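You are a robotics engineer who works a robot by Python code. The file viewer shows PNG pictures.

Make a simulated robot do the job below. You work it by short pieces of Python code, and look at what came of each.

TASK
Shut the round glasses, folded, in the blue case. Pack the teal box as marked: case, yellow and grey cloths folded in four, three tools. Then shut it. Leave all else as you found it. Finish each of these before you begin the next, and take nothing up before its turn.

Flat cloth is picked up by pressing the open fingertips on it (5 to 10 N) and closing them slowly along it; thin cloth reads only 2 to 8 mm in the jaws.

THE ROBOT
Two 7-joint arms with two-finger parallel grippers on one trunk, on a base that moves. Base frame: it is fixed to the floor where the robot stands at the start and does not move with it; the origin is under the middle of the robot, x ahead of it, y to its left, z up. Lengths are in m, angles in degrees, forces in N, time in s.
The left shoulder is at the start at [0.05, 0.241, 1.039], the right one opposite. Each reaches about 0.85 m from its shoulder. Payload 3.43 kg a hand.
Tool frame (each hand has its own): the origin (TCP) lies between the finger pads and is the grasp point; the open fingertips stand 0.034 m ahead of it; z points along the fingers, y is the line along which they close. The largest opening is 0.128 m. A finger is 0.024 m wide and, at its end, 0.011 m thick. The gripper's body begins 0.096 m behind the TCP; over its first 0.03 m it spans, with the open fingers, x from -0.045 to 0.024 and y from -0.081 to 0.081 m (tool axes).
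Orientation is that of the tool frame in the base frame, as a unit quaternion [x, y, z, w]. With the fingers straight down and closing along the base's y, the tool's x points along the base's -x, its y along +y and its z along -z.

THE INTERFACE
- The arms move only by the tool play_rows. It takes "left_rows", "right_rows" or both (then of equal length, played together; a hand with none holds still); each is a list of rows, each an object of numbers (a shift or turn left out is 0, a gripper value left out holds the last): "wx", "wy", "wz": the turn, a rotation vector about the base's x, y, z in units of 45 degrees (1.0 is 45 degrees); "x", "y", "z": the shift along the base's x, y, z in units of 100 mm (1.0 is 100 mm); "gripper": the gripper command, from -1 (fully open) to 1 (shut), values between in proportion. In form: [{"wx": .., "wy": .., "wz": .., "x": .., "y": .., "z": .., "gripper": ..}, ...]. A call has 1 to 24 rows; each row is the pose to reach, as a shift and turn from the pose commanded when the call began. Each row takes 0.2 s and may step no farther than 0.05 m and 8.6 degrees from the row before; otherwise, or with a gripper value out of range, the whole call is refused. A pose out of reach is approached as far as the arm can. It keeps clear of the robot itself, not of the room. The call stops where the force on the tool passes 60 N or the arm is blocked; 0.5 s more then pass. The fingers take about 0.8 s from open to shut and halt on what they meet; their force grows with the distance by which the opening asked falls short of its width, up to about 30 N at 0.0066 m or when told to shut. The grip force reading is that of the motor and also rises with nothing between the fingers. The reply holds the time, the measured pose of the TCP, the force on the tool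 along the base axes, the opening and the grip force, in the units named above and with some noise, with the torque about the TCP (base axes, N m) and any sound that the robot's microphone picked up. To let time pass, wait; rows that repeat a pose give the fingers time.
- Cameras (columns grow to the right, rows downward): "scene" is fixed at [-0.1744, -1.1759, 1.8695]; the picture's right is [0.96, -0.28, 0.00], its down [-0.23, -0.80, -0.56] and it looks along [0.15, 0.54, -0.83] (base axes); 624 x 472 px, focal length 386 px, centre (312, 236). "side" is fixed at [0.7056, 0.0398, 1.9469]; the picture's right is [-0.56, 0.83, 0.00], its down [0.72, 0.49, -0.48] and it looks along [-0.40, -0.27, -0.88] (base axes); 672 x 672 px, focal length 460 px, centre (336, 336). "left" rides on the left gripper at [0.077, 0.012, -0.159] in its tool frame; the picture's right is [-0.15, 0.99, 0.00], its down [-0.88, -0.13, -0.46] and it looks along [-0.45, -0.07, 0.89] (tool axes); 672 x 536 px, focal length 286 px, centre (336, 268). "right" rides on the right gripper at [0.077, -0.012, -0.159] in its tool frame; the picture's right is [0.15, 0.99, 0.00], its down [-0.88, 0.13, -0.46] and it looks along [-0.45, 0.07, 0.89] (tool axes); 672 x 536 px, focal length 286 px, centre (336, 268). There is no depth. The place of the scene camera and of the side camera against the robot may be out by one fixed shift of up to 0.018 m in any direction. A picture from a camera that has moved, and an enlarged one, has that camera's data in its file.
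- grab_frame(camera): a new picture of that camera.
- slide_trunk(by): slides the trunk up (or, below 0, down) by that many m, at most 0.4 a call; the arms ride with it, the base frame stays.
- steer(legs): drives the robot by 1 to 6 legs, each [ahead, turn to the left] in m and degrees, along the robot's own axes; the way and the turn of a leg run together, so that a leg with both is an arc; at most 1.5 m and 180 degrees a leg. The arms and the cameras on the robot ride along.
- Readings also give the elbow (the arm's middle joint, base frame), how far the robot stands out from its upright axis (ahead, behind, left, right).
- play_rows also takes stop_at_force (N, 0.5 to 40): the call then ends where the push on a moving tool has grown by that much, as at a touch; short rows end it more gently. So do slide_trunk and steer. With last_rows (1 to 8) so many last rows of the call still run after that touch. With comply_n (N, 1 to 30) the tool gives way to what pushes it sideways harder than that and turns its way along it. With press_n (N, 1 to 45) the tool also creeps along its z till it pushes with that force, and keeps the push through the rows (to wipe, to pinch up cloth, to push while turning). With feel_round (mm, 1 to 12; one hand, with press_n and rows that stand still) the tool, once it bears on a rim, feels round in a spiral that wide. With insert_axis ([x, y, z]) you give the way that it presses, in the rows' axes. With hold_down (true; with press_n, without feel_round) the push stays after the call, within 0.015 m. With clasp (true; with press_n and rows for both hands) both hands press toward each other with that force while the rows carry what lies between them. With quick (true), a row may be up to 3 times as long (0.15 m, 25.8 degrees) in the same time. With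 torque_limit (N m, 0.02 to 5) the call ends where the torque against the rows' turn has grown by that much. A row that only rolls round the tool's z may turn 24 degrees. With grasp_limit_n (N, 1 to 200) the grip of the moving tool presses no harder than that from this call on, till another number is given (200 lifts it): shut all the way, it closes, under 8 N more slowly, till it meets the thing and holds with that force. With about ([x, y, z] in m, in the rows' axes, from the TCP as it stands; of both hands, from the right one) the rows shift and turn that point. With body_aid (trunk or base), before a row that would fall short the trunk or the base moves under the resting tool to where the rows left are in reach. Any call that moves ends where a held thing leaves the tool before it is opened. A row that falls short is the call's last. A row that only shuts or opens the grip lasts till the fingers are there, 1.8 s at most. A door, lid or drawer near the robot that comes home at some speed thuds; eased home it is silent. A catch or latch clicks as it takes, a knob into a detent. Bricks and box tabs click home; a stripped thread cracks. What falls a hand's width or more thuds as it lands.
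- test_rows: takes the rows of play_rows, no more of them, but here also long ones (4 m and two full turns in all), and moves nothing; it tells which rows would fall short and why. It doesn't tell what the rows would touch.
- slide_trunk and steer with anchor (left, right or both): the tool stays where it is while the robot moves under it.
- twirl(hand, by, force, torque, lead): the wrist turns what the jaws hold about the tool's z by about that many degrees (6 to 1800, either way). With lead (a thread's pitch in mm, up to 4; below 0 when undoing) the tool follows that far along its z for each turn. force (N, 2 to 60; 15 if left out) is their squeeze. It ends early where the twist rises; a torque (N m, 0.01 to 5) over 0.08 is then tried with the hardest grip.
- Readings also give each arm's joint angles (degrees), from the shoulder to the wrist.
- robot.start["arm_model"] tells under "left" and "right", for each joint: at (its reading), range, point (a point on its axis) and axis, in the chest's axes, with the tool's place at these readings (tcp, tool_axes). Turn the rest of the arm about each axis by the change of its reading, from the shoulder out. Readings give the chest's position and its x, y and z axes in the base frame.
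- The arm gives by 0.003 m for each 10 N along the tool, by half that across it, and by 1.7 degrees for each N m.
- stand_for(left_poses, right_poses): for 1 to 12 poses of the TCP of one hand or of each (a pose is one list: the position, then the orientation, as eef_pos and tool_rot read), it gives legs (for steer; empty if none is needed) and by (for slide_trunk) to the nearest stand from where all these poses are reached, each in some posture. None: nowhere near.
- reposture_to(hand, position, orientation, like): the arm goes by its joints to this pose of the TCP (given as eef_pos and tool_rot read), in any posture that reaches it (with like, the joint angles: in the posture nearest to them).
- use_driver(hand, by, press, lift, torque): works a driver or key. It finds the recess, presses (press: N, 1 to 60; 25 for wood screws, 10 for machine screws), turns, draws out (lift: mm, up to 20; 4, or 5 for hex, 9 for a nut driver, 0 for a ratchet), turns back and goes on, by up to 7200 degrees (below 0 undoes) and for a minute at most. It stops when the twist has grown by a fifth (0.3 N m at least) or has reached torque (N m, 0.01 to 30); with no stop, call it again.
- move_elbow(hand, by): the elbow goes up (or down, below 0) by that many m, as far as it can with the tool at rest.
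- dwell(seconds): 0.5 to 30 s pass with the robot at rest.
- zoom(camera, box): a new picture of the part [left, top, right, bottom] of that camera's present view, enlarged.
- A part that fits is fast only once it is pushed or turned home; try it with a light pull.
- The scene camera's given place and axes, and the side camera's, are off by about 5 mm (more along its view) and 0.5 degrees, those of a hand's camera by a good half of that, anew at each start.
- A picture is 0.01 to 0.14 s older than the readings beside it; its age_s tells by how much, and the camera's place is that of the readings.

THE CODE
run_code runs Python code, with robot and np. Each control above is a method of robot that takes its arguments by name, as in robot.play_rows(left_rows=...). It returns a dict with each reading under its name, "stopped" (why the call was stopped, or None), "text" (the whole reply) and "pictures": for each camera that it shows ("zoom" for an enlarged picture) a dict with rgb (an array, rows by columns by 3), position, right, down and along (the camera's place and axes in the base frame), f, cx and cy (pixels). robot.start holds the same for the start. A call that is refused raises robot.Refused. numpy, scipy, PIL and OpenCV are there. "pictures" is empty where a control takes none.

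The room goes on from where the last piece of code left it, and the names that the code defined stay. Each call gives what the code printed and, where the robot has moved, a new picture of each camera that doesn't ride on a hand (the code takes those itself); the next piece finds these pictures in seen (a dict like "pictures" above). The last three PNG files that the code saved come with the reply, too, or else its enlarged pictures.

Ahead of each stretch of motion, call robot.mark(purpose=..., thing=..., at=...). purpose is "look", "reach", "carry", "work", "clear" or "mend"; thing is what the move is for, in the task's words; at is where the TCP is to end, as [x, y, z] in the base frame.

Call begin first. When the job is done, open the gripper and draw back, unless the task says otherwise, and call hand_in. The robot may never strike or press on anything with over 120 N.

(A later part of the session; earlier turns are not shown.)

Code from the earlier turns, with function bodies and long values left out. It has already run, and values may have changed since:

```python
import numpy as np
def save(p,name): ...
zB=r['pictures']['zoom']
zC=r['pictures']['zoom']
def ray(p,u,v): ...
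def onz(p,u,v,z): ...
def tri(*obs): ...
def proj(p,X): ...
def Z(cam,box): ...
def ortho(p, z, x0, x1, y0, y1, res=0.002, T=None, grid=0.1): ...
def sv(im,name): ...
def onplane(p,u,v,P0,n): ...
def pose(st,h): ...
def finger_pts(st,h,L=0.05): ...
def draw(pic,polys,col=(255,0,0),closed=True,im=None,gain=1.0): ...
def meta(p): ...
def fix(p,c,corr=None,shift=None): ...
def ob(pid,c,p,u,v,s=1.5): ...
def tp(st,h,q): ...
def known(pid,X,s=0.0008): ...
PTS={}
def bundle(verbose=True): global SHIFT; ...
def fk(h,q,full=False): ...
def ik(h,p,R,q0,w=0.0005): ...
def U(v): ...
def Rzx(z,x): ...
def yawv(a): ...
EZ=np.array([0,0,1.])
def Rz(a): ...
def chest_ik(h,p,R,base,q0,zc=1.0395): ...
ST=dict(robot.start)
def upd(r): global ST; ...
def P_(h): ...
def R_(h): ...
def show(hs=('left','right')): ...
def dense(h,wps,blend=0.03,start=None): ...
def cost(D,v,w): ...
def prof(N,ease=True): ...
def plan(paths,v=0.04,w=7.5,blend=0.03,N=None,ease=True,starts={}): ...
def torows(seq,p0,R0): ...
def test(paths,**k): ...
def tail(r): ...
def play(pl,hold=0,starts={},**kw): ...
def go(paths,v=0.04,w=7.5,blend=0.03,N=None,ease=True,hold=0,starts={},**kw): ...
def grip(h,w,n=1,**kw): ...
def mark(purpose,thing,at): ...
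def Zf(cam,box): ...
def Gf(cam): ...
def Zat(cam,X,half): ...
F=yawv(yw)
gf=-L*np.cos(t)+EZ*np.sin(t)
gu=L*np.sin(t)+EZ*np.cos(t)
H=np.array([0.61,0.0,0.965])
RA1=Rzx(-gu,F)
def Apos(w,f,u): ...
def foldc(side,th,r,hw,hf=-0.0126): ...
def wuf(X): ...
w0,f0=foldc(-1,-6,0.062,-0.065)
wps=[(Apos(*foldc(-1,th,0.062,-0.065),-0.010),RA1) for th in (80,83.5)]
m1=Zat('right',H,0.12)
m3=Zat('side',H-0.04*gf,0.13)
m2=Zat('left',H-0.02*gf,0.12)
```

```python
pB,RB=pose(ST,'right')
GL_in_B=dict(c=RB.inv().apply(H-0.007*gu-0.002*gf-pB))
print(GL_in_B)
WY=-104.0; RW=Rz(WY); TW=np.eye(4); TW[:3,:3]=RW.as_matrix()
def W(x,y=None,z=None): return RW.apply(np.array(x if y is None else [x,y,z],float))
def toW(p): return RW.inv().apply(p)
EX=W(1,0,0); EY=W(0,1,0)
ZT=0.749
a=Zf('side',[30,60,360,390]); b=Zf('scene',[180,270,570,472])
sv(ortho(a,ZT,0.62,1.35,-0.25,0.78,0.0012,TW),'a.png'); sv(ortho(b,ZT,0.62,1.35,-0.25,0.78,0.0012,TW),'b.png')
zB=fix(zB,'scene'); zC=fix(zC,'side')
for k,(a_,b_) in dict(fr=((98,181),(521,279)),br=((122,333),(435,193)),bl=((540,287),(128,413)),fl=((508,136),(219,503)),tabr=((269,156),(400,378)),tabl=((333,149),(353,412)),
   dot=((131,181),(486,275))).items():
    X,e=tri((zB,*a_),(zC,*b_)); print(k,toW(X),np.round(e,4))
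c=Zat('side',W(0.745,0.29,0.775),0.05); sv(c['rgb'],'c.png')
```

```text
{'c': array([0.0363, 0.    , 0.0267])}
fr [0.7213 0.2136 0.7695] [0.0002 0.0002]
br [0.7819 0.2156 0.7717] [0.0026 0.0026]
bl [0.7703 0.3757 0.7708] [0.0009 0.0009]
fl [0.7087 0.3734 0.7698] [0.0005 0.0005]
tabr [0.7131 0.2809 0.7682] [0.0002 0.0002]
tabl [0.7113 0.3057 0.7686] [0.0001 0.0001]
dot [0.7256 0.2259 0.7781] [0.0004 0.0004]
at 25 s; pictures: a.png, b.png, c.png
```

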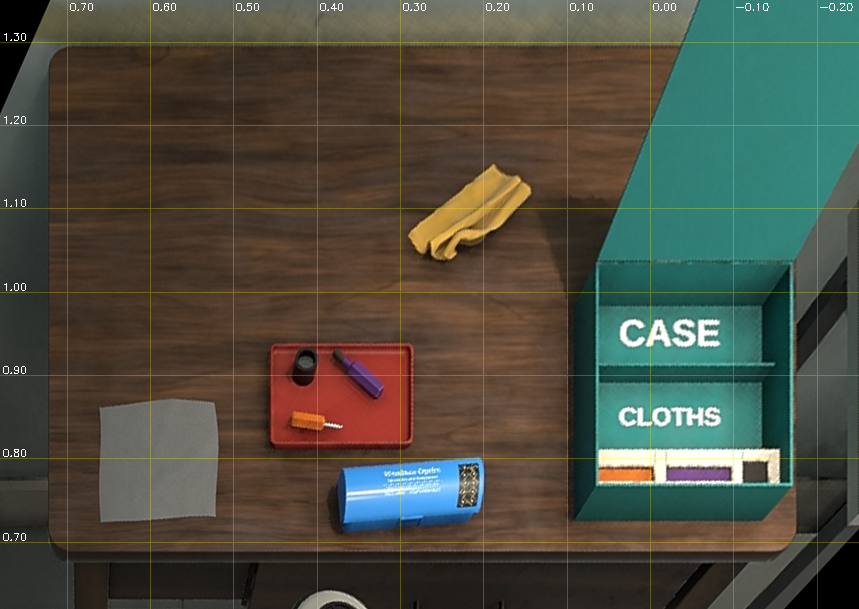

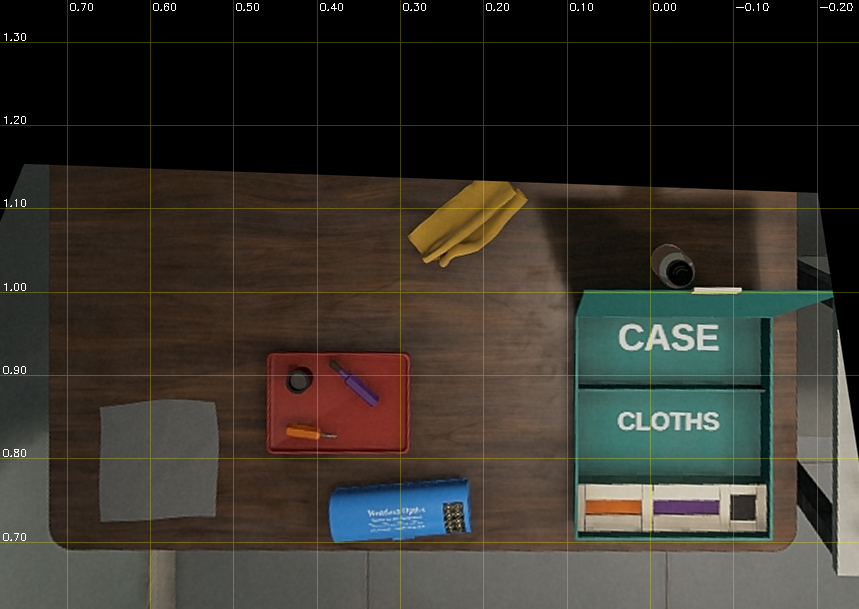

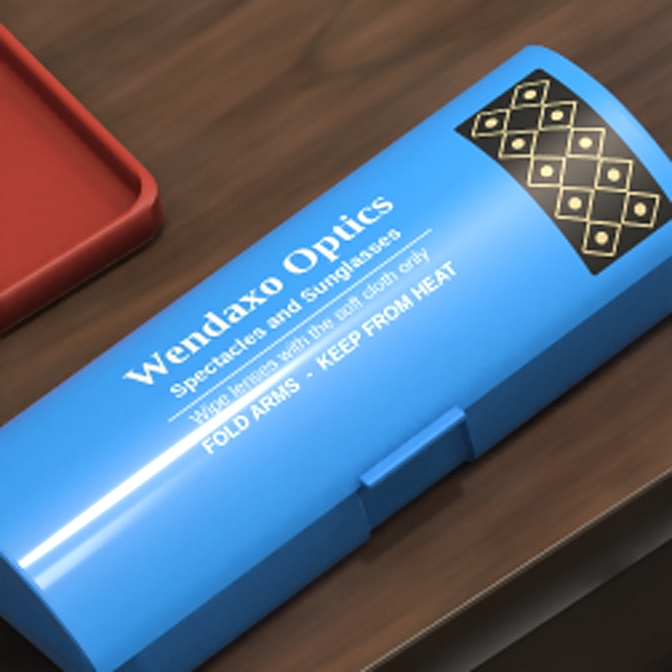

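```python
c=Zat('left',W(0.745,0.29,0.775),0.16); sv(np.ascontiguousarray(np.rot90(c['rgb'])),'a.png')
bx=Zat('side',W(0.85,-0.03,0.78),0.19); sv(bx['rgb'],'b.png')
by=Zat('scene',W(0.85,-0.03,0.78),0.20); sv(by['rgb'],'c.png')
```

```text
at 25 s; pictures: a.png, b.png, c.png
```

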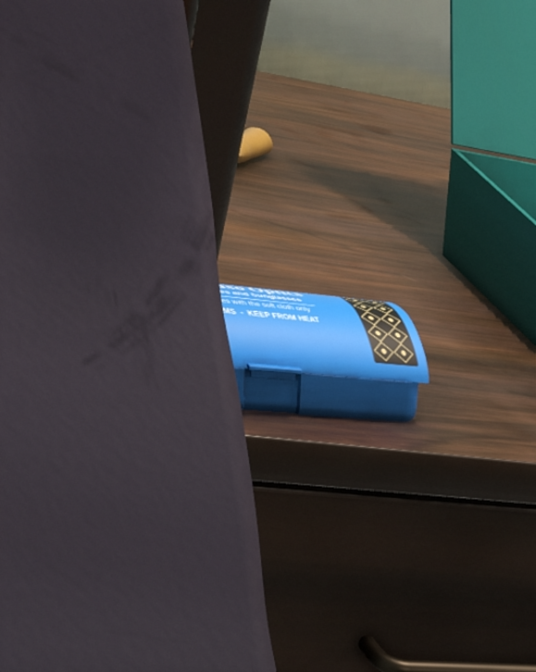

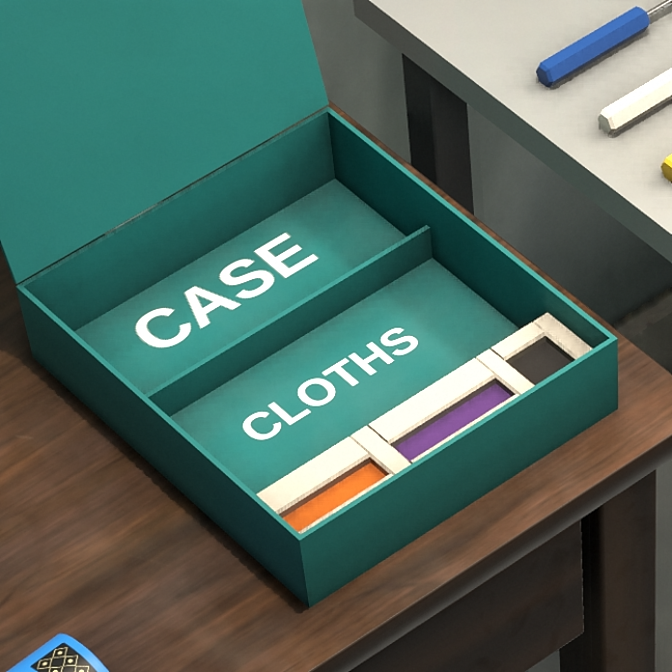

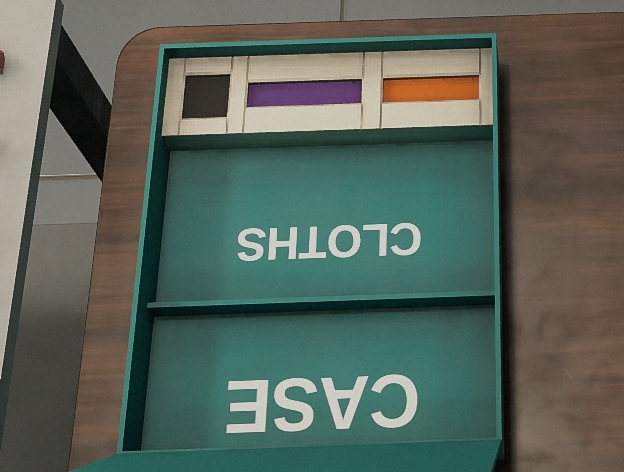

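```python
a=Zf('scene',[240,110,420,290]); b=Zf('side',[320,330,540,550])
bp=ST['robot x, y, heading']; Rb=Rz(bp[2]); B0=np.array([bp[0],bp[1],0])
def rb(q): return B0+Rb.apply(q)
th=np.linspace(0,2*np.pi,40)
def circ(c,r): return rb(np.stack([c[0]+r*np.cos(th),np.full_like(th,c[1]),c[2]+r*np.sin(th)],1))
sv(draw(a,[circ((0,-0.2,0.09),0.09)],gain=1.4),'a.png'); sv(draw(b,[],gain=1.2),'b.png')
```

```text
at 25 s; pictures: a.png, b.png
```

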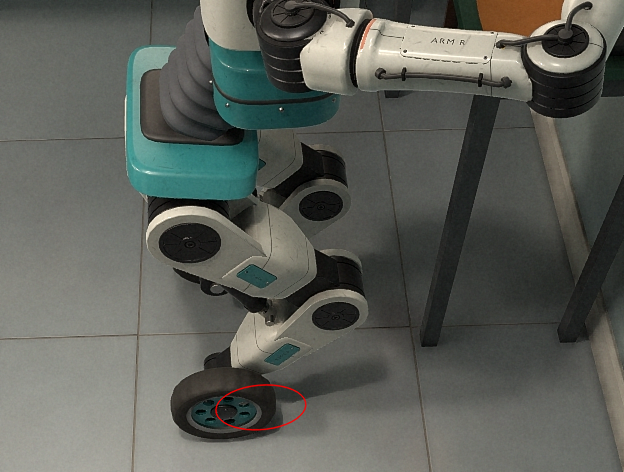

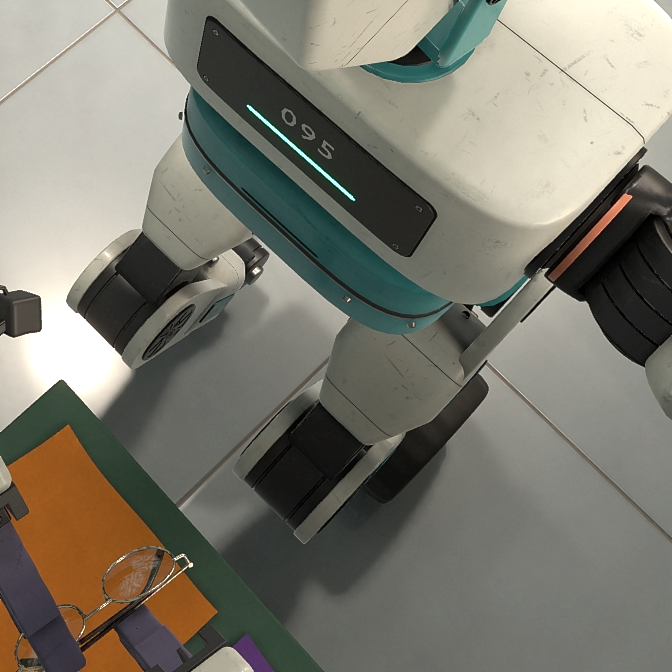

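```python
def inrb(X): return Rb.inv().apply(X-B0)
print('wheel ground',inrb(onz(a,222,437,0.0)), 'leg foot',toW(onz(a,431,345,0)))
ny=Rb.apply([0,1,0])
for y in(-0.16,-0.19,-0.22):
    print(y,'knee hub',inrb(onplane(a,336,317,rb([0,y,0]),ny)),'front',inrb(onplane(a,368,310,rb([0,y,0]),ny)),'wheel hub',inrb(onplane(a,226,412,rb([0,y,0]),ny)))
for z in (0.25,0.3,0.35):
    print(z,[inrb(onz(b,*uv,z)).round(3) for uv in [(169,333),(68,303),(132,366),(235,470),(303,541)]])
print('waist',[inrb(onz(b,*uv,0.85)).round(3) for uv in [(185,150),(290,272),(400,333)]])
print('waist',[inrb(onplane(a,*uv,rb([0,-0.1,0]),ny)).round(3) for uv in [(338,110),(258,190),(258,135)]])
print('chest',[inrb(onz(b,*uv,1.05)).round(3) for uv in [(300,160),(440,297)]])
```

```text
wheel ground [-0.0818 -0.2109  0.    ] leg foot [-0.0152  0.5258  0.    ]
-0.16 knee hub [ 0.1414 -0.16    0.3376] front [ 0.1987 -0.16    0.3536] wheel hub [-0.0704 -0.16    0.0131]
-0.19 knee hub [ 0.1355 -0.19    0.3814] front [ 0.1912 -0.19    0.397 ] wheel hub [-0.0702 -0.19    0.0664]
-0.22 knee hub [ 0.1296 -0.22    0.4253] front [ 0.1837 -0.22    0.4404] wheel hub [-0.0699 -0.22    0.1197]
0.25 [array([ 0.104, -0.092,  0.25 ]), array([ 0.167, -0.204,  0.25 ]), array([ 0.166, -0.095,  0.25 ]), array([0.166, 0.074, 0.25 ]), array([0.168, 0.18 , 0.25 ])]
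0.3 [array([ 0.118, -0.084,  0.3  ]), array([ 0.179, -0.193,  0.3  ]), array([ 0.177, -0.087,  0.3  ]), array([0.177, 0.076, 0.3  ]), array([0.179, 0.18 , 0.3  ])]
0.35 [array([ 0.131, -0.077,  0.35 ]), array([ 0.19 , -0.182,  0.35 ]), array([ 0.189, -0.079,  0.35 ]), array([0.189, 0.079, 0.35 ]), array([0.19 , 0.179, 0.35 ])]
waist [array([ 0.14 , -0.099,  0.85 ]), array([0.156, 0.032, 0.85 ]), array([0.131, 0.125, 0.85 ])]
waist [array([ 0.126, -0.1  ,  0.792]), array([ 0.005, -0.1  ,  0.626]), array([ 0.006, -0.1  ,  0.749])]
chest [array([0.164, 0.009, 1.05 ]), array([0.171, 0.136, 1.05 ])]
at 25 s; pictures: none, as the robot has not moved
```

```python
CY=4.3
cX=yawv(WY+CY); cY=yawv(WY+CY+90)
al=np.radians(22); zl=cX*np.cos(al)-EZ*np.sin(al); upl=cX*np.sin(al)+EZ*np.cos(al)
RL_open=Rzx(zl,cY); print('tool y',RL_open.as_matrix()[:,1]@upl)
st1=W(0.15,0.225,0); base1=(st1[0],st1[1],WY+20.4)
tip=W(0.716,0.293,0.763)
bp=ST['robot x, y, heading']
def carry_to(p,R,bfrom,bto):
    Rr=Rz(bto[2]-bfrom[2]); return Rr.apply(np.array(p)-[bfrom[0],bfrom[1],0])+[bto[0],bto[1],0], Rr*R
def rbp(b,q): return Rz(b[2]).apply(q)+[b[0],b[1],0]
RLc=carry_to(tip,RL_open,base1,bp)[1]; pLc=rbp(bp,[0.50,0.03,1.02])
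RRc=Rzx(-EZ,yawv(bp[2]+90)); pRc=rbp(bp,[0.39,-0.29,0.98])
qL=chest_ik('left',pLc,RLc,bp,ST['left_joint angles']); print(qL)
for d in (0.07,0):
    qL=chest_ik('left',tip-(0.034+d)*zl+0.064*upl,RL_open,base1,qL[0]); print(qL,toW(qL[3]))
print(chest_ik('right',pRc,RRc,bp,ST['right_joint angles']))
pA,RA=pose(ST,'left'); pB,RB=pose(ST,'right')
paths={'left':[(pA-0.02*gf+0.045*gu,RA),(pLc+0.06*yawv(bp[2]+90),RLc,0.128),(pLc,)],'right':[(pB+0.03*gf,RB),(pRc,RRc)]}
paths['left']=[(pA-0.02*gf+0.045*gu,RA),(pLc,RLc,0.128)]
test(paths,w=6.5)
```

```text
tool y 1.0
(array([  95.2469,   31.6473,  -79.4969,  130.4934, -145.0777,   86.9797,
        171.    ]), np.float64(0.00010396896051611195), np.float64(0.2734176948288326), array([0.5364, 0.2975, 1.0682]))
(array([  75.165 ,    3.9091,  -88.3923,  109.617 , -163.    ,   90.3349,
        171.    ]), np.float64(0.0028225569269488687), np.float64(9.487366787299349), array([ 0.4619, -0.5212,  0.9605])) [0.394  0.5743 0.9605]
(array([  76.2005,    1.5965,  -91.5228,   94.5699, -163.    ,   77.4393,
        171.    ]), np.float64(0.002389314211292373), np.float64(8.87374008960508), array([ 0.4496, -0.5235,  0.965 ])) [0.3992 0.5629 0.965 ]
(array([ 126.9557,   60.1562, -101.8022,  109.1335,  -65.9314,  103.2727,
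        -40.1408]), np.float64(4.470512615496374e-05), np.float64(0.0641920716951156), array([ 0.2229, -0.5433,  1.1392]))
test 16 rows: every row is in reach
at 25 s; pictures: scene, side
```

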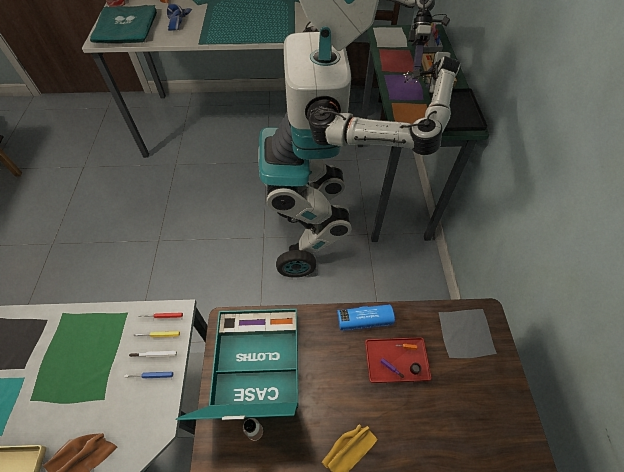

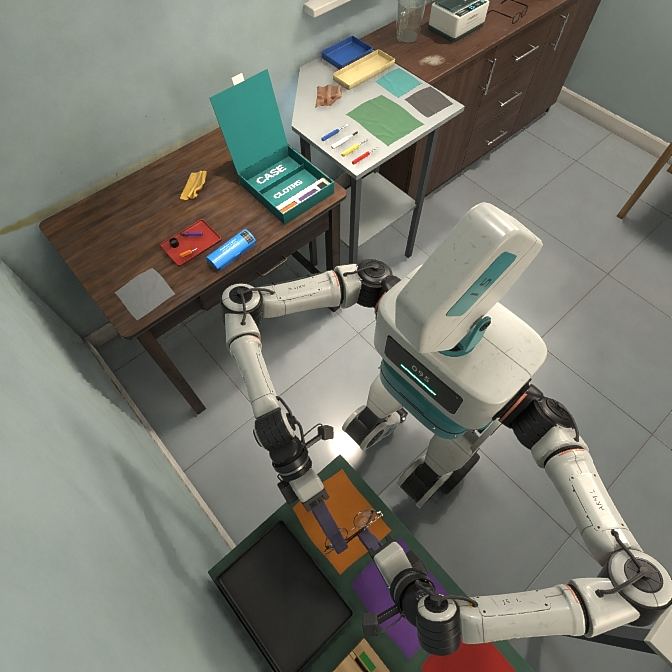

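```python
RL_open=Rzx(zl,-cY)
RLc=carry_to(tip,RL_open,base1,bp)[1]; pLc=rbp(bp,[0.52,0.02,1.02])
paths={'left':[(pA-0.02*gf+0.045*gu,RA),(pLc,RLc,0.128)],'right':[(pB+0.03*gf,RB),(pRc,RRc)]}
def simq(h,seq,b,q,every=3):
    for i,(p,R,w) in enumerate(seq):
        q,e,a,el=chest_ik(h,p,R,b,q,ST['chest position'][2])
        if i%every==0 or i==len(seq)-1 or e>0.002: print(i,q.round(0),round(e,4),round(a,1),'elbowW',toW(el).round(2))
    return q
pl=plan(paths,w=7.5); q=simq('left',pl['left'],bp,ST['left_joint angles'])
p0,R0=carry_to(pLc,RLc,bp,base1)
pl2=plan({'left':[(tip-(0.034+0.05)*zl+0.064*upl,RL_open),(tip-0.034*zl+0.064*upl,),(tip-0.034*zl+0.064*upl+0.06*EZ+0.07*cX,)]},starts={'left':(p0,R0)})
q=simq('left',pl2['left'],base1,q,2)
test(paths)
```

```text
0 [ 126.   52. -119.   93.  -32.   74.   19.] 0.0 0.0 elbowW [-0.5   0.34  1.15]
3 [ 132.   48. -118.   95.  -43.   73.   13.] 0.0 0.0 elbowW [-0.49  0.34  1.18]
6 [ 136.   42. -118.  103.  -56.   66.   11.] 0.0 0.0 elbowW [-0.46  0.35  1.21]
9 [ 140.   36. -118.  110.  -72.   59.   12.] 0.0 0.0 elbowW [-0.44  0.35  1.23]
12 [ 143.   30. -120.  118.  -92.   54.   16.] 0.0 0.0 elbowW [-0.41  0.35  1.25]
15 [ 143.   24. -122.  123. -118.   54.   23.] 0.0 0.0 elbowW [-0.38  0.36  1.26]
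18 [ 140.   20. -124.  126. -137.   57.   25.] 0.0 0.0 elbowW [-0.36  0.38  1.26]
0 [ 137.   17. -124.  125. -139.   60.   28.] 0.0 0.0 elbowW [0.29 0.61 1.25]
2 [ 128.    5. -124.  120. -145.   68.   36.] 0.0 0.0 elbowW [0.35 0.56 1.22]
4 [ 118.   -7. -125.  112. -148.   73.   41.] 0.0 0.0 elbowW [0.39 0.51 1.17]
6 [ 110.  -13. -129.   96. -150.   66.   39.] 0.0 0.0 elbowW [0.41 0.49 1.13]
8 [ 112.  -13. -127.   84. -144.   56.   30.] 0.0 0.0 elbowW [0.41 0.49 1.14]
9 [ 113.  -13. -127.   82. -142.   54.   27.] 0.0 0.0 elbowW [0.41 0.48 1.14]
test 19 rows: every row is in reach
at 25 s; pictures: scene, side
```

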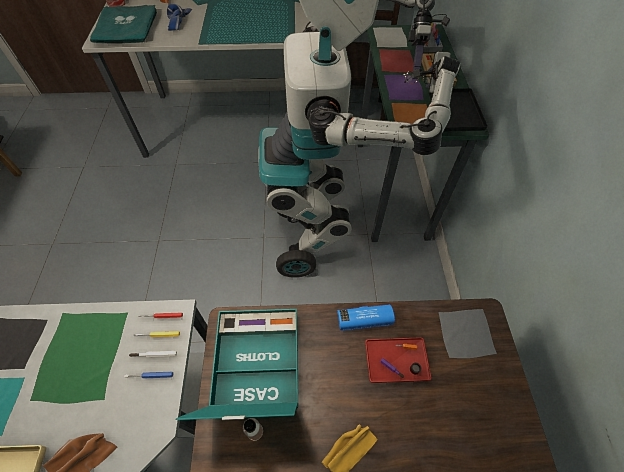

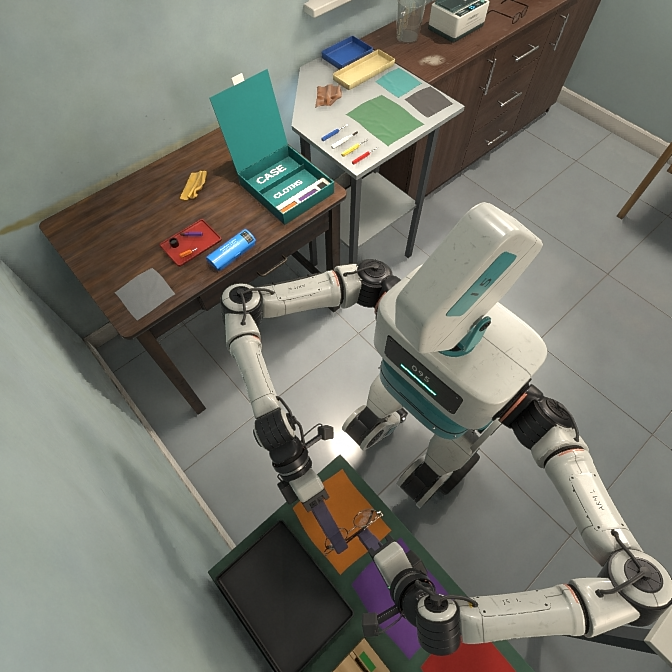

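```python
mark('carry','round glasses',pRc)
go(paths,blend=0.02); show()
m1=Zat('right',tp(ST,'right',GL_in_B['c']),0.12); sv(draw(m1,[],gain=1.3),'a.png')
print(ST['stands out'])
```

```text
>> None ["left joints allow a turn about the tool's z of: [230.0, -210.0]", "right joints allow a turn about the tool's z of: [220.0, -130.0]"]
t 29.3 stopped None base [0.1408, -0.0147, -11.9] chest z 1.0396
left [0.6532, -0.1024, 1.0199] z [ 0.817 -0.436 -0.377] x [-0.47  -0.883  0.003] w 0.128 gf 0.0 F [-2.5, -0.7, -3.1] q [141.7, 19.3, -126.1, 125.7, -137.0, 55.2, 27.0]
right [0.4626, -0.379, 0.9797] z [ 0.007  0.001 -1.   ] x [0.207 0.978 0.002] w 0.0458 gf 8.9 F [0.1, 0.1, -1.1] q [131.1, 59.6, -107.0, 109.1, -64.9, 100.9, -41.2]
[0.58, 0.28, 0.4, 0.57]
at 29 s; pictures: scene, side, a.png
```

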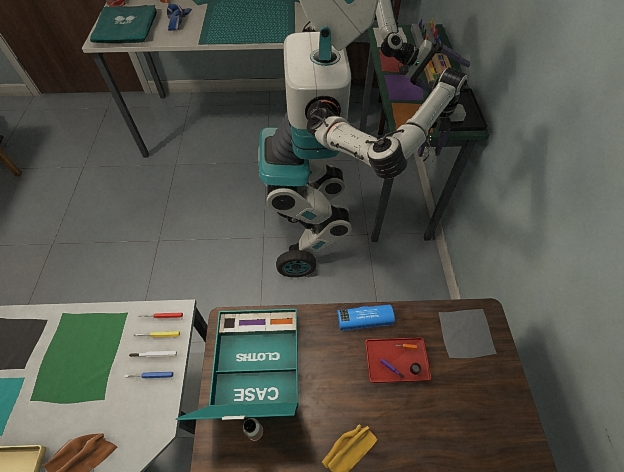

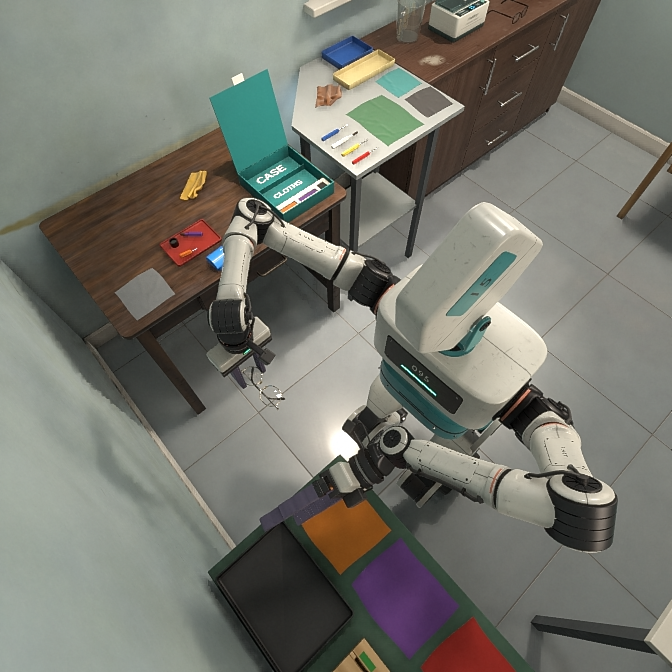

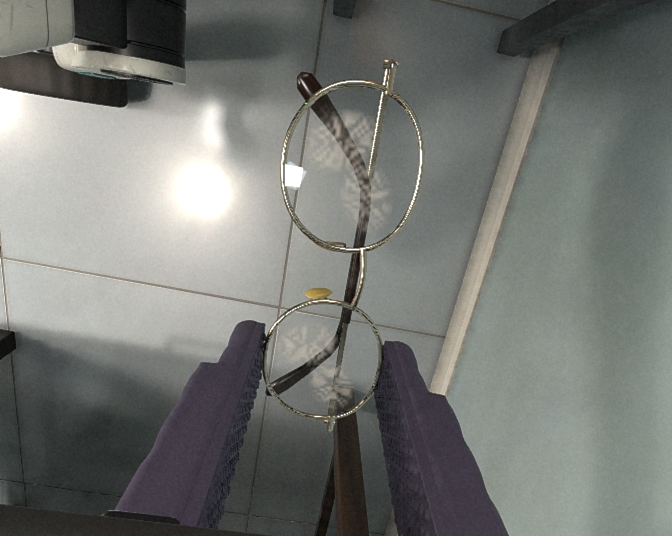

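```python
pend=carry_to(P_('right'),R_('right'),ST['robot x, y, heading'],base1)[0]
mark('carry','round glasses',pend)
r=upd(robot.steer(legs=[[0,-59],[0.19,-12.6]])); print(tail(r)); show()
bp=ST['robot x, y, heading']; print(toW([bp[0],bp[1],0]),bp[2]-WY, toW(P_('left')),toW(P_('right')))
c=Zat('left',W(0.745,0.29,0.775),0.13); sv(np.ascontiguousarray(np.rot90(c['rgb'])),'a.png'); cL0=c
```

```text
[]
t 33.7 stopped None base [0.1763, -0.2011, -83.6] chest z 1.0396
left [0.2584, -0.7172, 1.0199] z [-0.164 -0.911 -0.379] x [-0.984  0.176  0.004] w 0.128 gf 0.1 F [-2.7, 1.6, -3.5] q [141.6, 19.7, -126.0, 125.7, -137.2, 54.9, 26.6]
right [-0.0641, -0.6224, 0.9798] z [ 0.002 -0.004 -1.   ] x [0.994 0.108 0.002] w 0.0458 gf 8.4 F [-1.2, 0.2, -0.4] q [131.0, 59.5, -106.9, 109.0, -64.8, 101.0, -40.9]
[0.1525 0.2197 0.    ] 20.400000000000006 [0.6334 0.4242 1.0199] [0.6194 0.0884 0.9798]
at 34 s; pictures: scene, side, a.png
```

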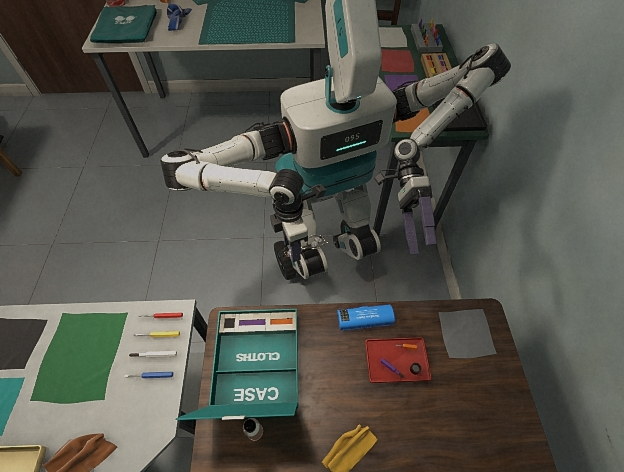

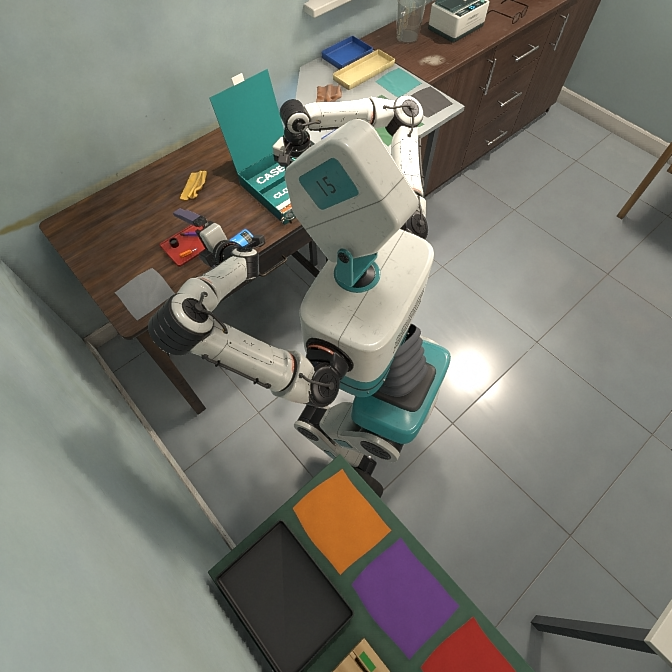

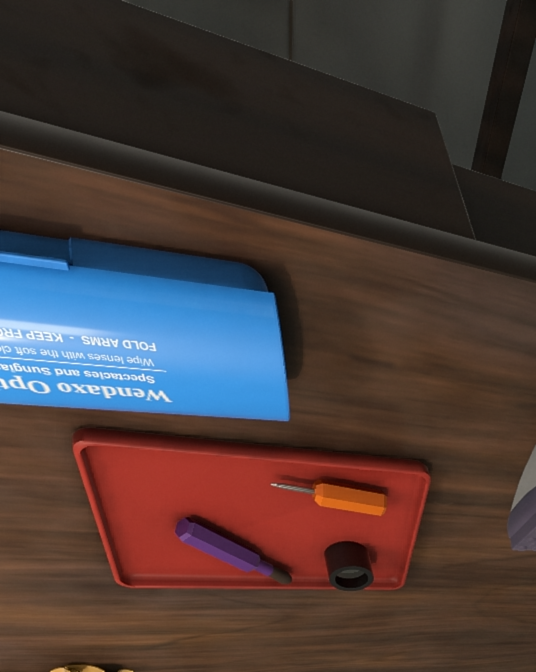

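```python
def Lp(tipedge,R=None):
    R=RL_open if R is None else R
    return tipedge-R.apply([0,0.064,0.034])
print(RL_open.as_matrix()[:,1]@upl)
tab=W(0.7122,0.2933,0.7684)
e0=tab-0.035*cX; e0[2]=0.772
mark('reach','blue case',Lp(e0))
test({'left':[(Lp(e0)+0.03*EZ-0.015*cX,RL_open),(Lp(e0),)]})
go({'left':[(Lp(e0)+0.03*EZ-0.015*cX,RL_open),(Lp(e0),)]}); show(['left'])
c=Zat('left',tab,0.11); cL1=c; sv(np.ascontiguousarray(np.rot90(draw(c,finger_pts(ST,'left')+[tab],gain=1.3),-1)),'a.png')
c=Zat('left',tab,0.045); cL2=c; sv(draw(c,[],gain=1.6),'b.png')
```

```text
-1.0000000000000002
test 7 rows: every row is in reach
t 35.6 stopped None base [0.1795, -0.2025, -83.4] chest z 1.0401
left [0.1198, -0.7204, 0.8441] z [-0.156 -0.913 -0.377] x [-0.986  0.168 -0.   ] w 0.128 gf 0.1 F [-2.0, 1.6, -1.9] q [111.0, -12.0, -127.0, 105.1, -150.6, 73.7, 41.2]
at 36 s; pictures: scene, side, a.png, b.png
```

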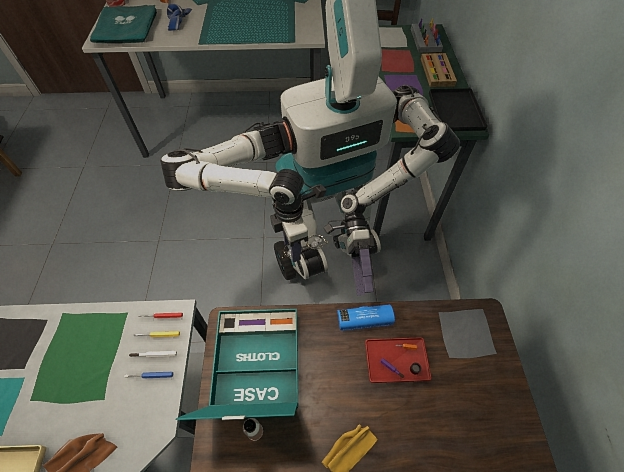

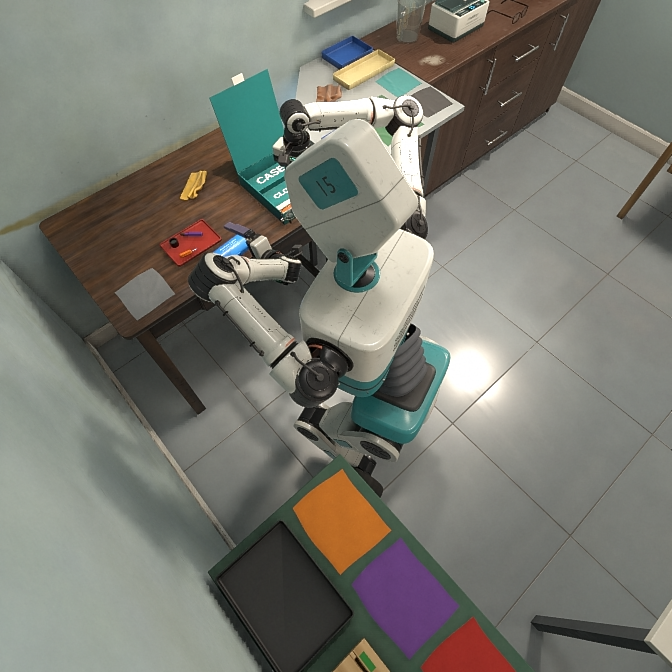

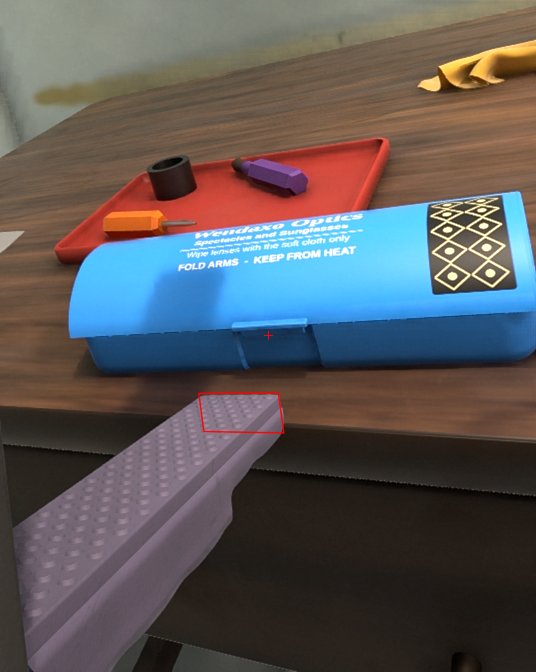

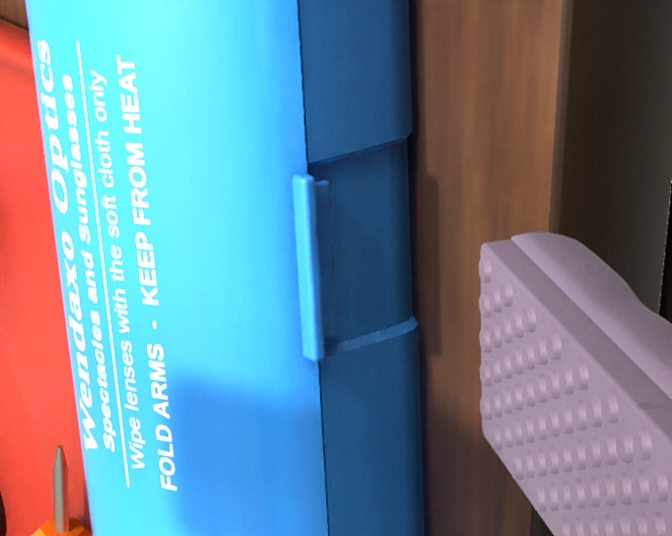

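```python
for k,s_,c_,l_ in [('lab_fl',(173,175),(463,306),(433,294)),('lab_fr',(115,179),(505,273),(516,288)),('lab_bl',(190,260),(395,234),(428,203)),('lab_br',(131,266),(434,204),(497,194))]:
    ob(k,'scene',zB,*s_,3); ob(k,'side',zC,*c_,3); ob(k,'left',cL1,l_[1],536-l_[0],2)
ob('ot','left',cL0,187,270,2); ob('ot','left',cL1,223,340,2)
ob('lidfl','left',cL0,672-293,275,2); ob('lidfl','left',cL1,337,536-72,2); ob('lidfl','side',zC,219,503,3); ob('lidfl','scene',zB,508,136,4)
ob('tabl','left',cL0,672-269,68,2); ob('tabl','left',cL2,319,359,3)
bundle()
for k in('lab_fl','lab_fr','lab_bl','lab_br','lidfl','tabl','ot','gc1','gc2','gc3','gc4'): print(k,toW(PTS[k]))
cL2=fix(cL2,'left'); cL1=fix(cL1,'left')
T0=PTS['tabl']
def cc(X): d=X-T0; return np.array([d@cX,d@cY,X[2]]).round(4)
print('lid corner',cc(PTS['lidfl']))
for nm,uv,dx in [('tab r',(314,177),0),('tab l',(324,357),0),('notch r top',(310,165),0.004),('notch l top',(328,360),0.004),('notch r bot',(412,134),0.004),('notch l bot',(417,325),0.004),('hook',(327,182),0.004),('base bottom',(424,480),0.004)]:
    print(nm,cc(onplane(cL2,*uv,T0+dx*cX,cX)))
print('table edge',[toW(onplane(cL2,*uv,W(0.69,0,0),EX)) for uv in [(562,50),(552,200)]])
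```

```text
shift [ 0.0078 -0.0022 -0.0087]
scene [ 0.9024 -0.4491  6.7252] [-0.1305 -0.1049  0.1168]
side [-1.2105 -0.8917  1.1244] [ 0.1143 -0.1897 -0.0336]
left [ 1.9581  1.8511 -1.1765] [-0.1174  0.0846  0.0259]
right [ 2.5037  0.1847 -1.5921] [-0.0298  0.1254 -0.1208]
large: [('lab_br', 'scene', array([ 3.2, -0.2])), ('lidfl', 'scene', array([-2.5,  2.6])), ('tabl', 'left', array([3.7, 2.2]))]
lab_fl [0.7233 0.2425 0.7754]
lab_fr [0.7245 0.22   0.776 ]
lab_bl [0.7626 0.2455 0.7884]
lab_br [0.7644 0.2239 0.7886]
lidfl [0.7104 0.3739 0.769 ]
tabl [0.715  0.3072 0.7695]
ot [0.831  0.3728 0.76  ]
gc1 [0.7311 0.5237 0.7495]
gc2 [0.7257 0.66   0.7499]
gc3 [0.8627 0.662  0.749 ]
gc4 [0.8679 0.5245 0.7497]
lid corner [0.0004 0.0668 0.769 ]
tab r [-0.     -0.0253  0.7684]
tab l [0.     0.0003 0.7682]
notch r top [ 0.004  -0.0258  0.7664]
notch l top [0.004  0.0027 0.7651]
notch r bot [ 0.004  -0.0264  0.75  ]
notch l bot [0.004  0.0014 0.75  ]
hook [ 0.004  -0.0229  0.7639]
base bottom [0.004  0.0264 0.7494]
table edge [array([0.69  , 0.2635, 0.7513]), array([0.69  , 0.2819, 0.7514])]
at 36 s; pictures: none, as the robot has not moved
```

```python
ZT=0.749
e1=T0-0.0125*cY+0.006*cX; e1[2]=0.7615
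e2=e1+0.013*EZ+0.001*cX
mark('reach','blue case',Lp(e1))
go({'left':[(Lp(e1-0.018*cX),RL_open),(Lp(e1),)]},v=0.010,blend=0.006); show(['left'])
c=Zat('left',tab,0.11); sv(np.ascontiguousarray(np.rot90(draw(c,[],gain=1.3),-1)),'a.png')
c=Zat('left',tab,0.045); sv(draw(c,[],gain=1.6),'b.png')
```

```text
t 37.2 stopped None base [0.1795, -0.2025, -83.4] chest z 1.0394
left [0.1125, -0.7642, 0.8334] z [-0.157 -0.914 -0.373] x [-0.986  0.17  -0.002] w 0.128 gf 0.1 F [-1.7, 1.5, -2.3] q [105.5, -11.0, -126.7, 95.0, -153.4, 68.2, 35.3]
at 37 s; pictures: scene, side, a.png, b.png
```

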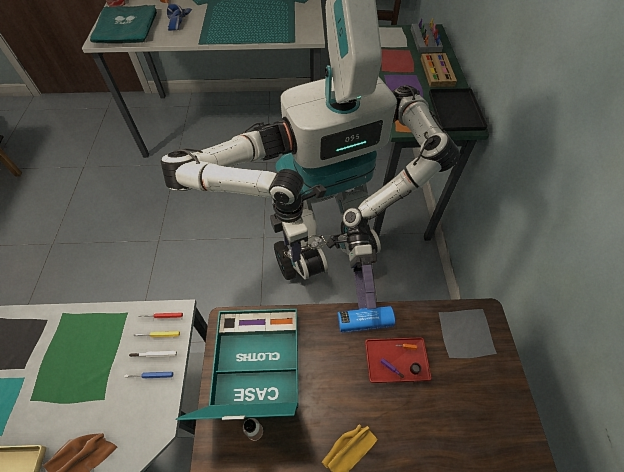

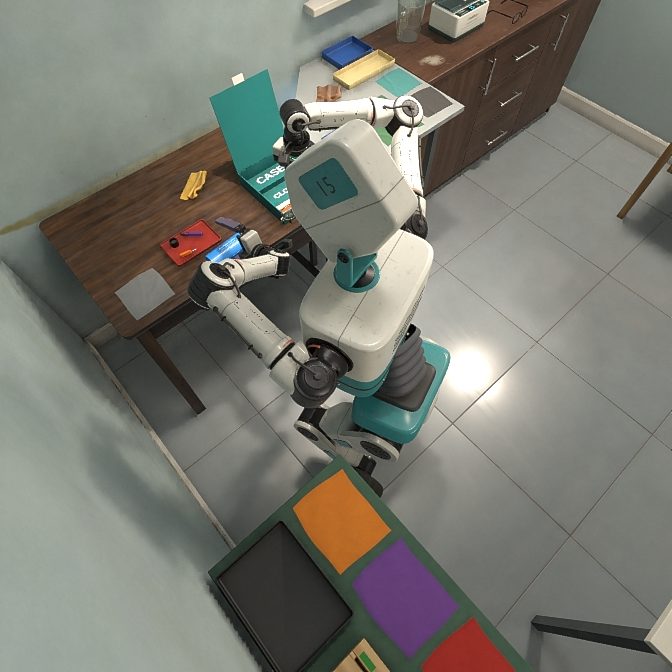

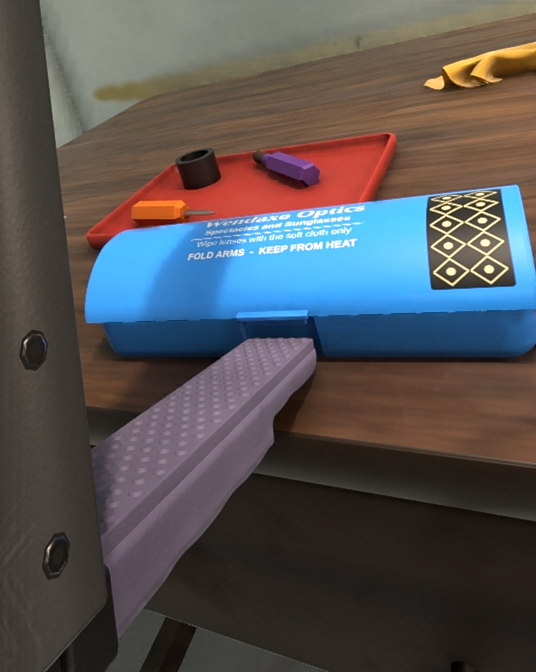

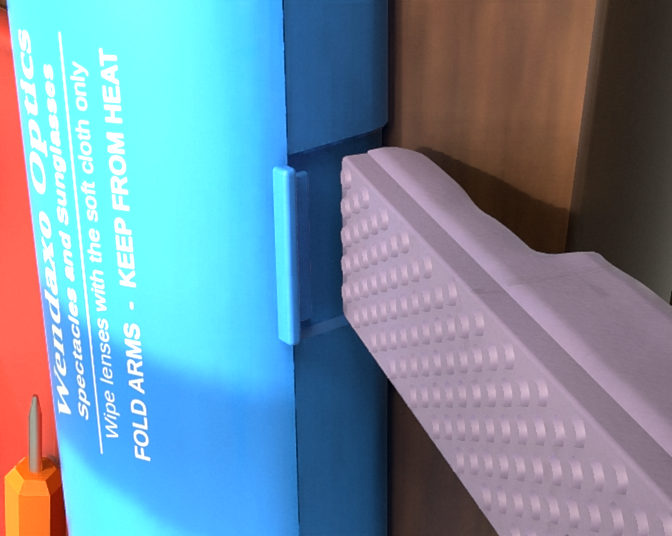

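```python
e2=e1+0.015*EZ+0.002*cX
mark('work','blue case',Lp(e2))
go({'left':[(Lp(e2),RL_open)]},v=0.005); show(['left'])
c=Zat('left',tab,0.11); sv(np.ascontiguousarray(np.rot90(draw(c,[],gain=1.3),-1)),'a.png')
c=Zat('left',tab,0.045); sv(draw(c,[],gain=1.6),'b.png')
c=Zat('scene',tab+0.03*cX,0.12); sv(draw(c,[],gain=1.3),'c.png')
```

```text
t 38.4 stopped None base [0.1795, -0.2025, -83.4] chest z 1.0394
left [0.1129, -0.7673, 0.8488] z [-0.157 -0.914 -0.373] x [-0.986  0.17  -0.002] w 0.128 gf 0.2 F [-1.9, 2.2, -3.1] q [107.3, -10.1, -125.3, 95.5, -151.8, 67.5, 33.8]
at 38 s; pictures: scene, side, a.png, b.png, c.png
```

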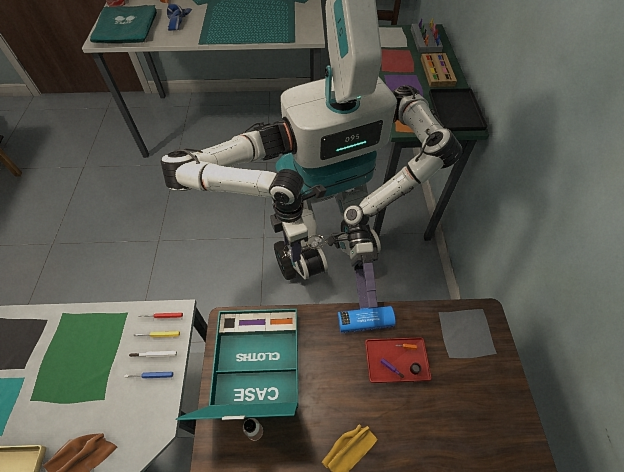

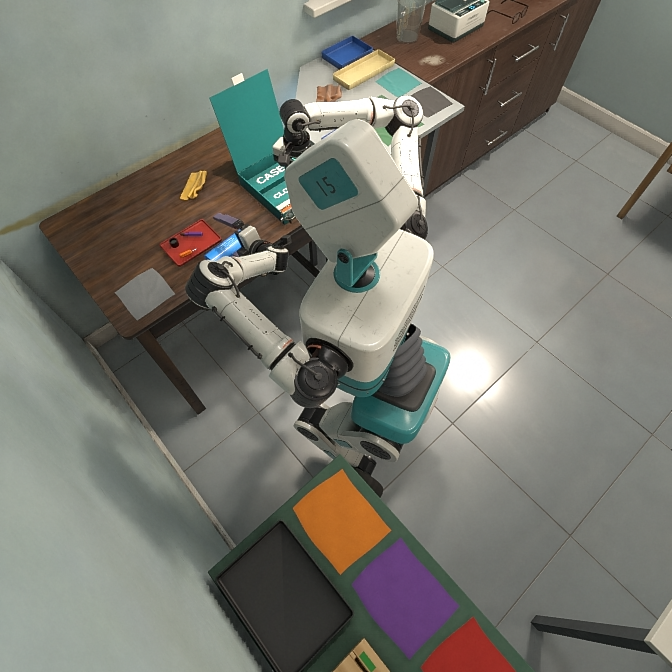

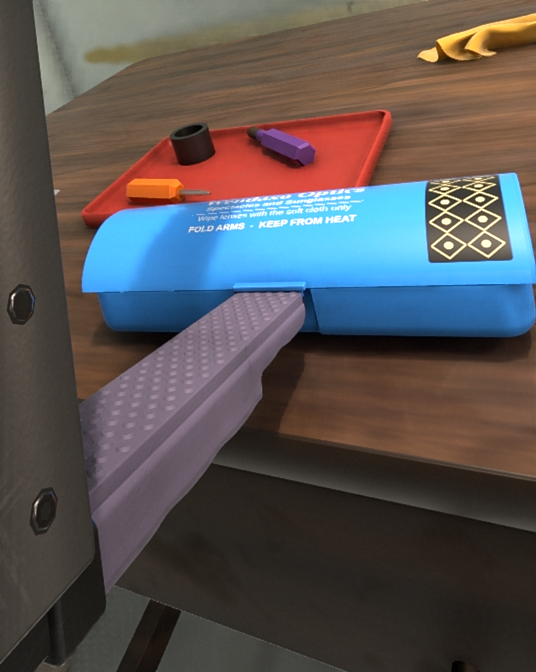

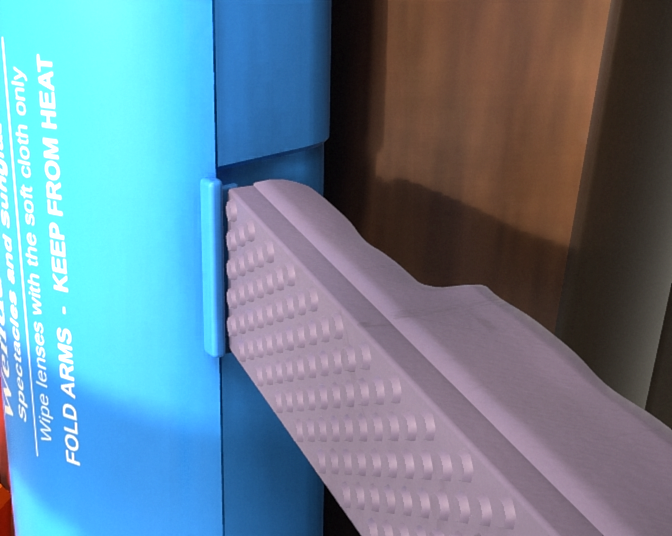

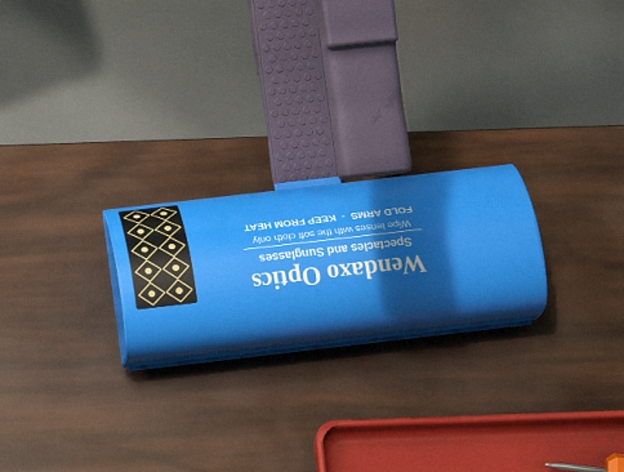

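```python
Rput=Rzx(-EZ,yawv(WY+55)); pput=W(0.842,0.150,ZT+0.0445)
paths={'right':[(pput+0.07*EZ,Rput),(pput+0.012*EZ,)],'left':[(Lp(e1+0.003*EZ+0.001*cX),RL_open)]}
test(paths)
mark('carry','round glasses',pput)
go(paths,v=0.035,blend=0.04); show()
m1=Zat('right',tp(ST,'right',GL_in_B['c']),0.16); sv(draw(m1,[],gain=1.3),'a.png')
c=Zat('scene',W(0.82,0.22,0.77),0.16); sv(draw(c,[],gain=1.3),'b.png')
c=Zat('left',tab,0.13); sv(np.ascontiguousarray(np.rot90(draw(c,[],gain=1.3),-1)),'c.png')
```

```text
test 10 rows: every row is in reach
>> None ["left joints allow a turn about the tool's z of: [20.0, -150.0]", "right joints allow a turn about the tool's z of: [190.0, -150.0]"]
t 40.8 stopped None base [0.1795, -0.2025, -83.4] chest z 1.0399
left [0.1128, -0.7655, 0.8366] z [-0.156 -0.915 -0.373] x [-0.986  0.168 -0.   ] w 0.128 gf 0.1 F [-0.3, 1.4, -3.1] q [105.6, -10.7, -126.3, 95.0, -153.3, 68.1, 34.8]
right [-0.0582, -0.8538, 0.8051] z [-0.     0.004 -1.   ] x [ 0.656 -0.755 -0.003] w 0.0458 gf 8.3 F [1.0, -0.6, -0.9] q [99.1, 27.8, -113.6, 46.1, -70.7, 82.2, -19.3]
at 41 s; pictures: scene, side, a.png, b.png, c.png
```

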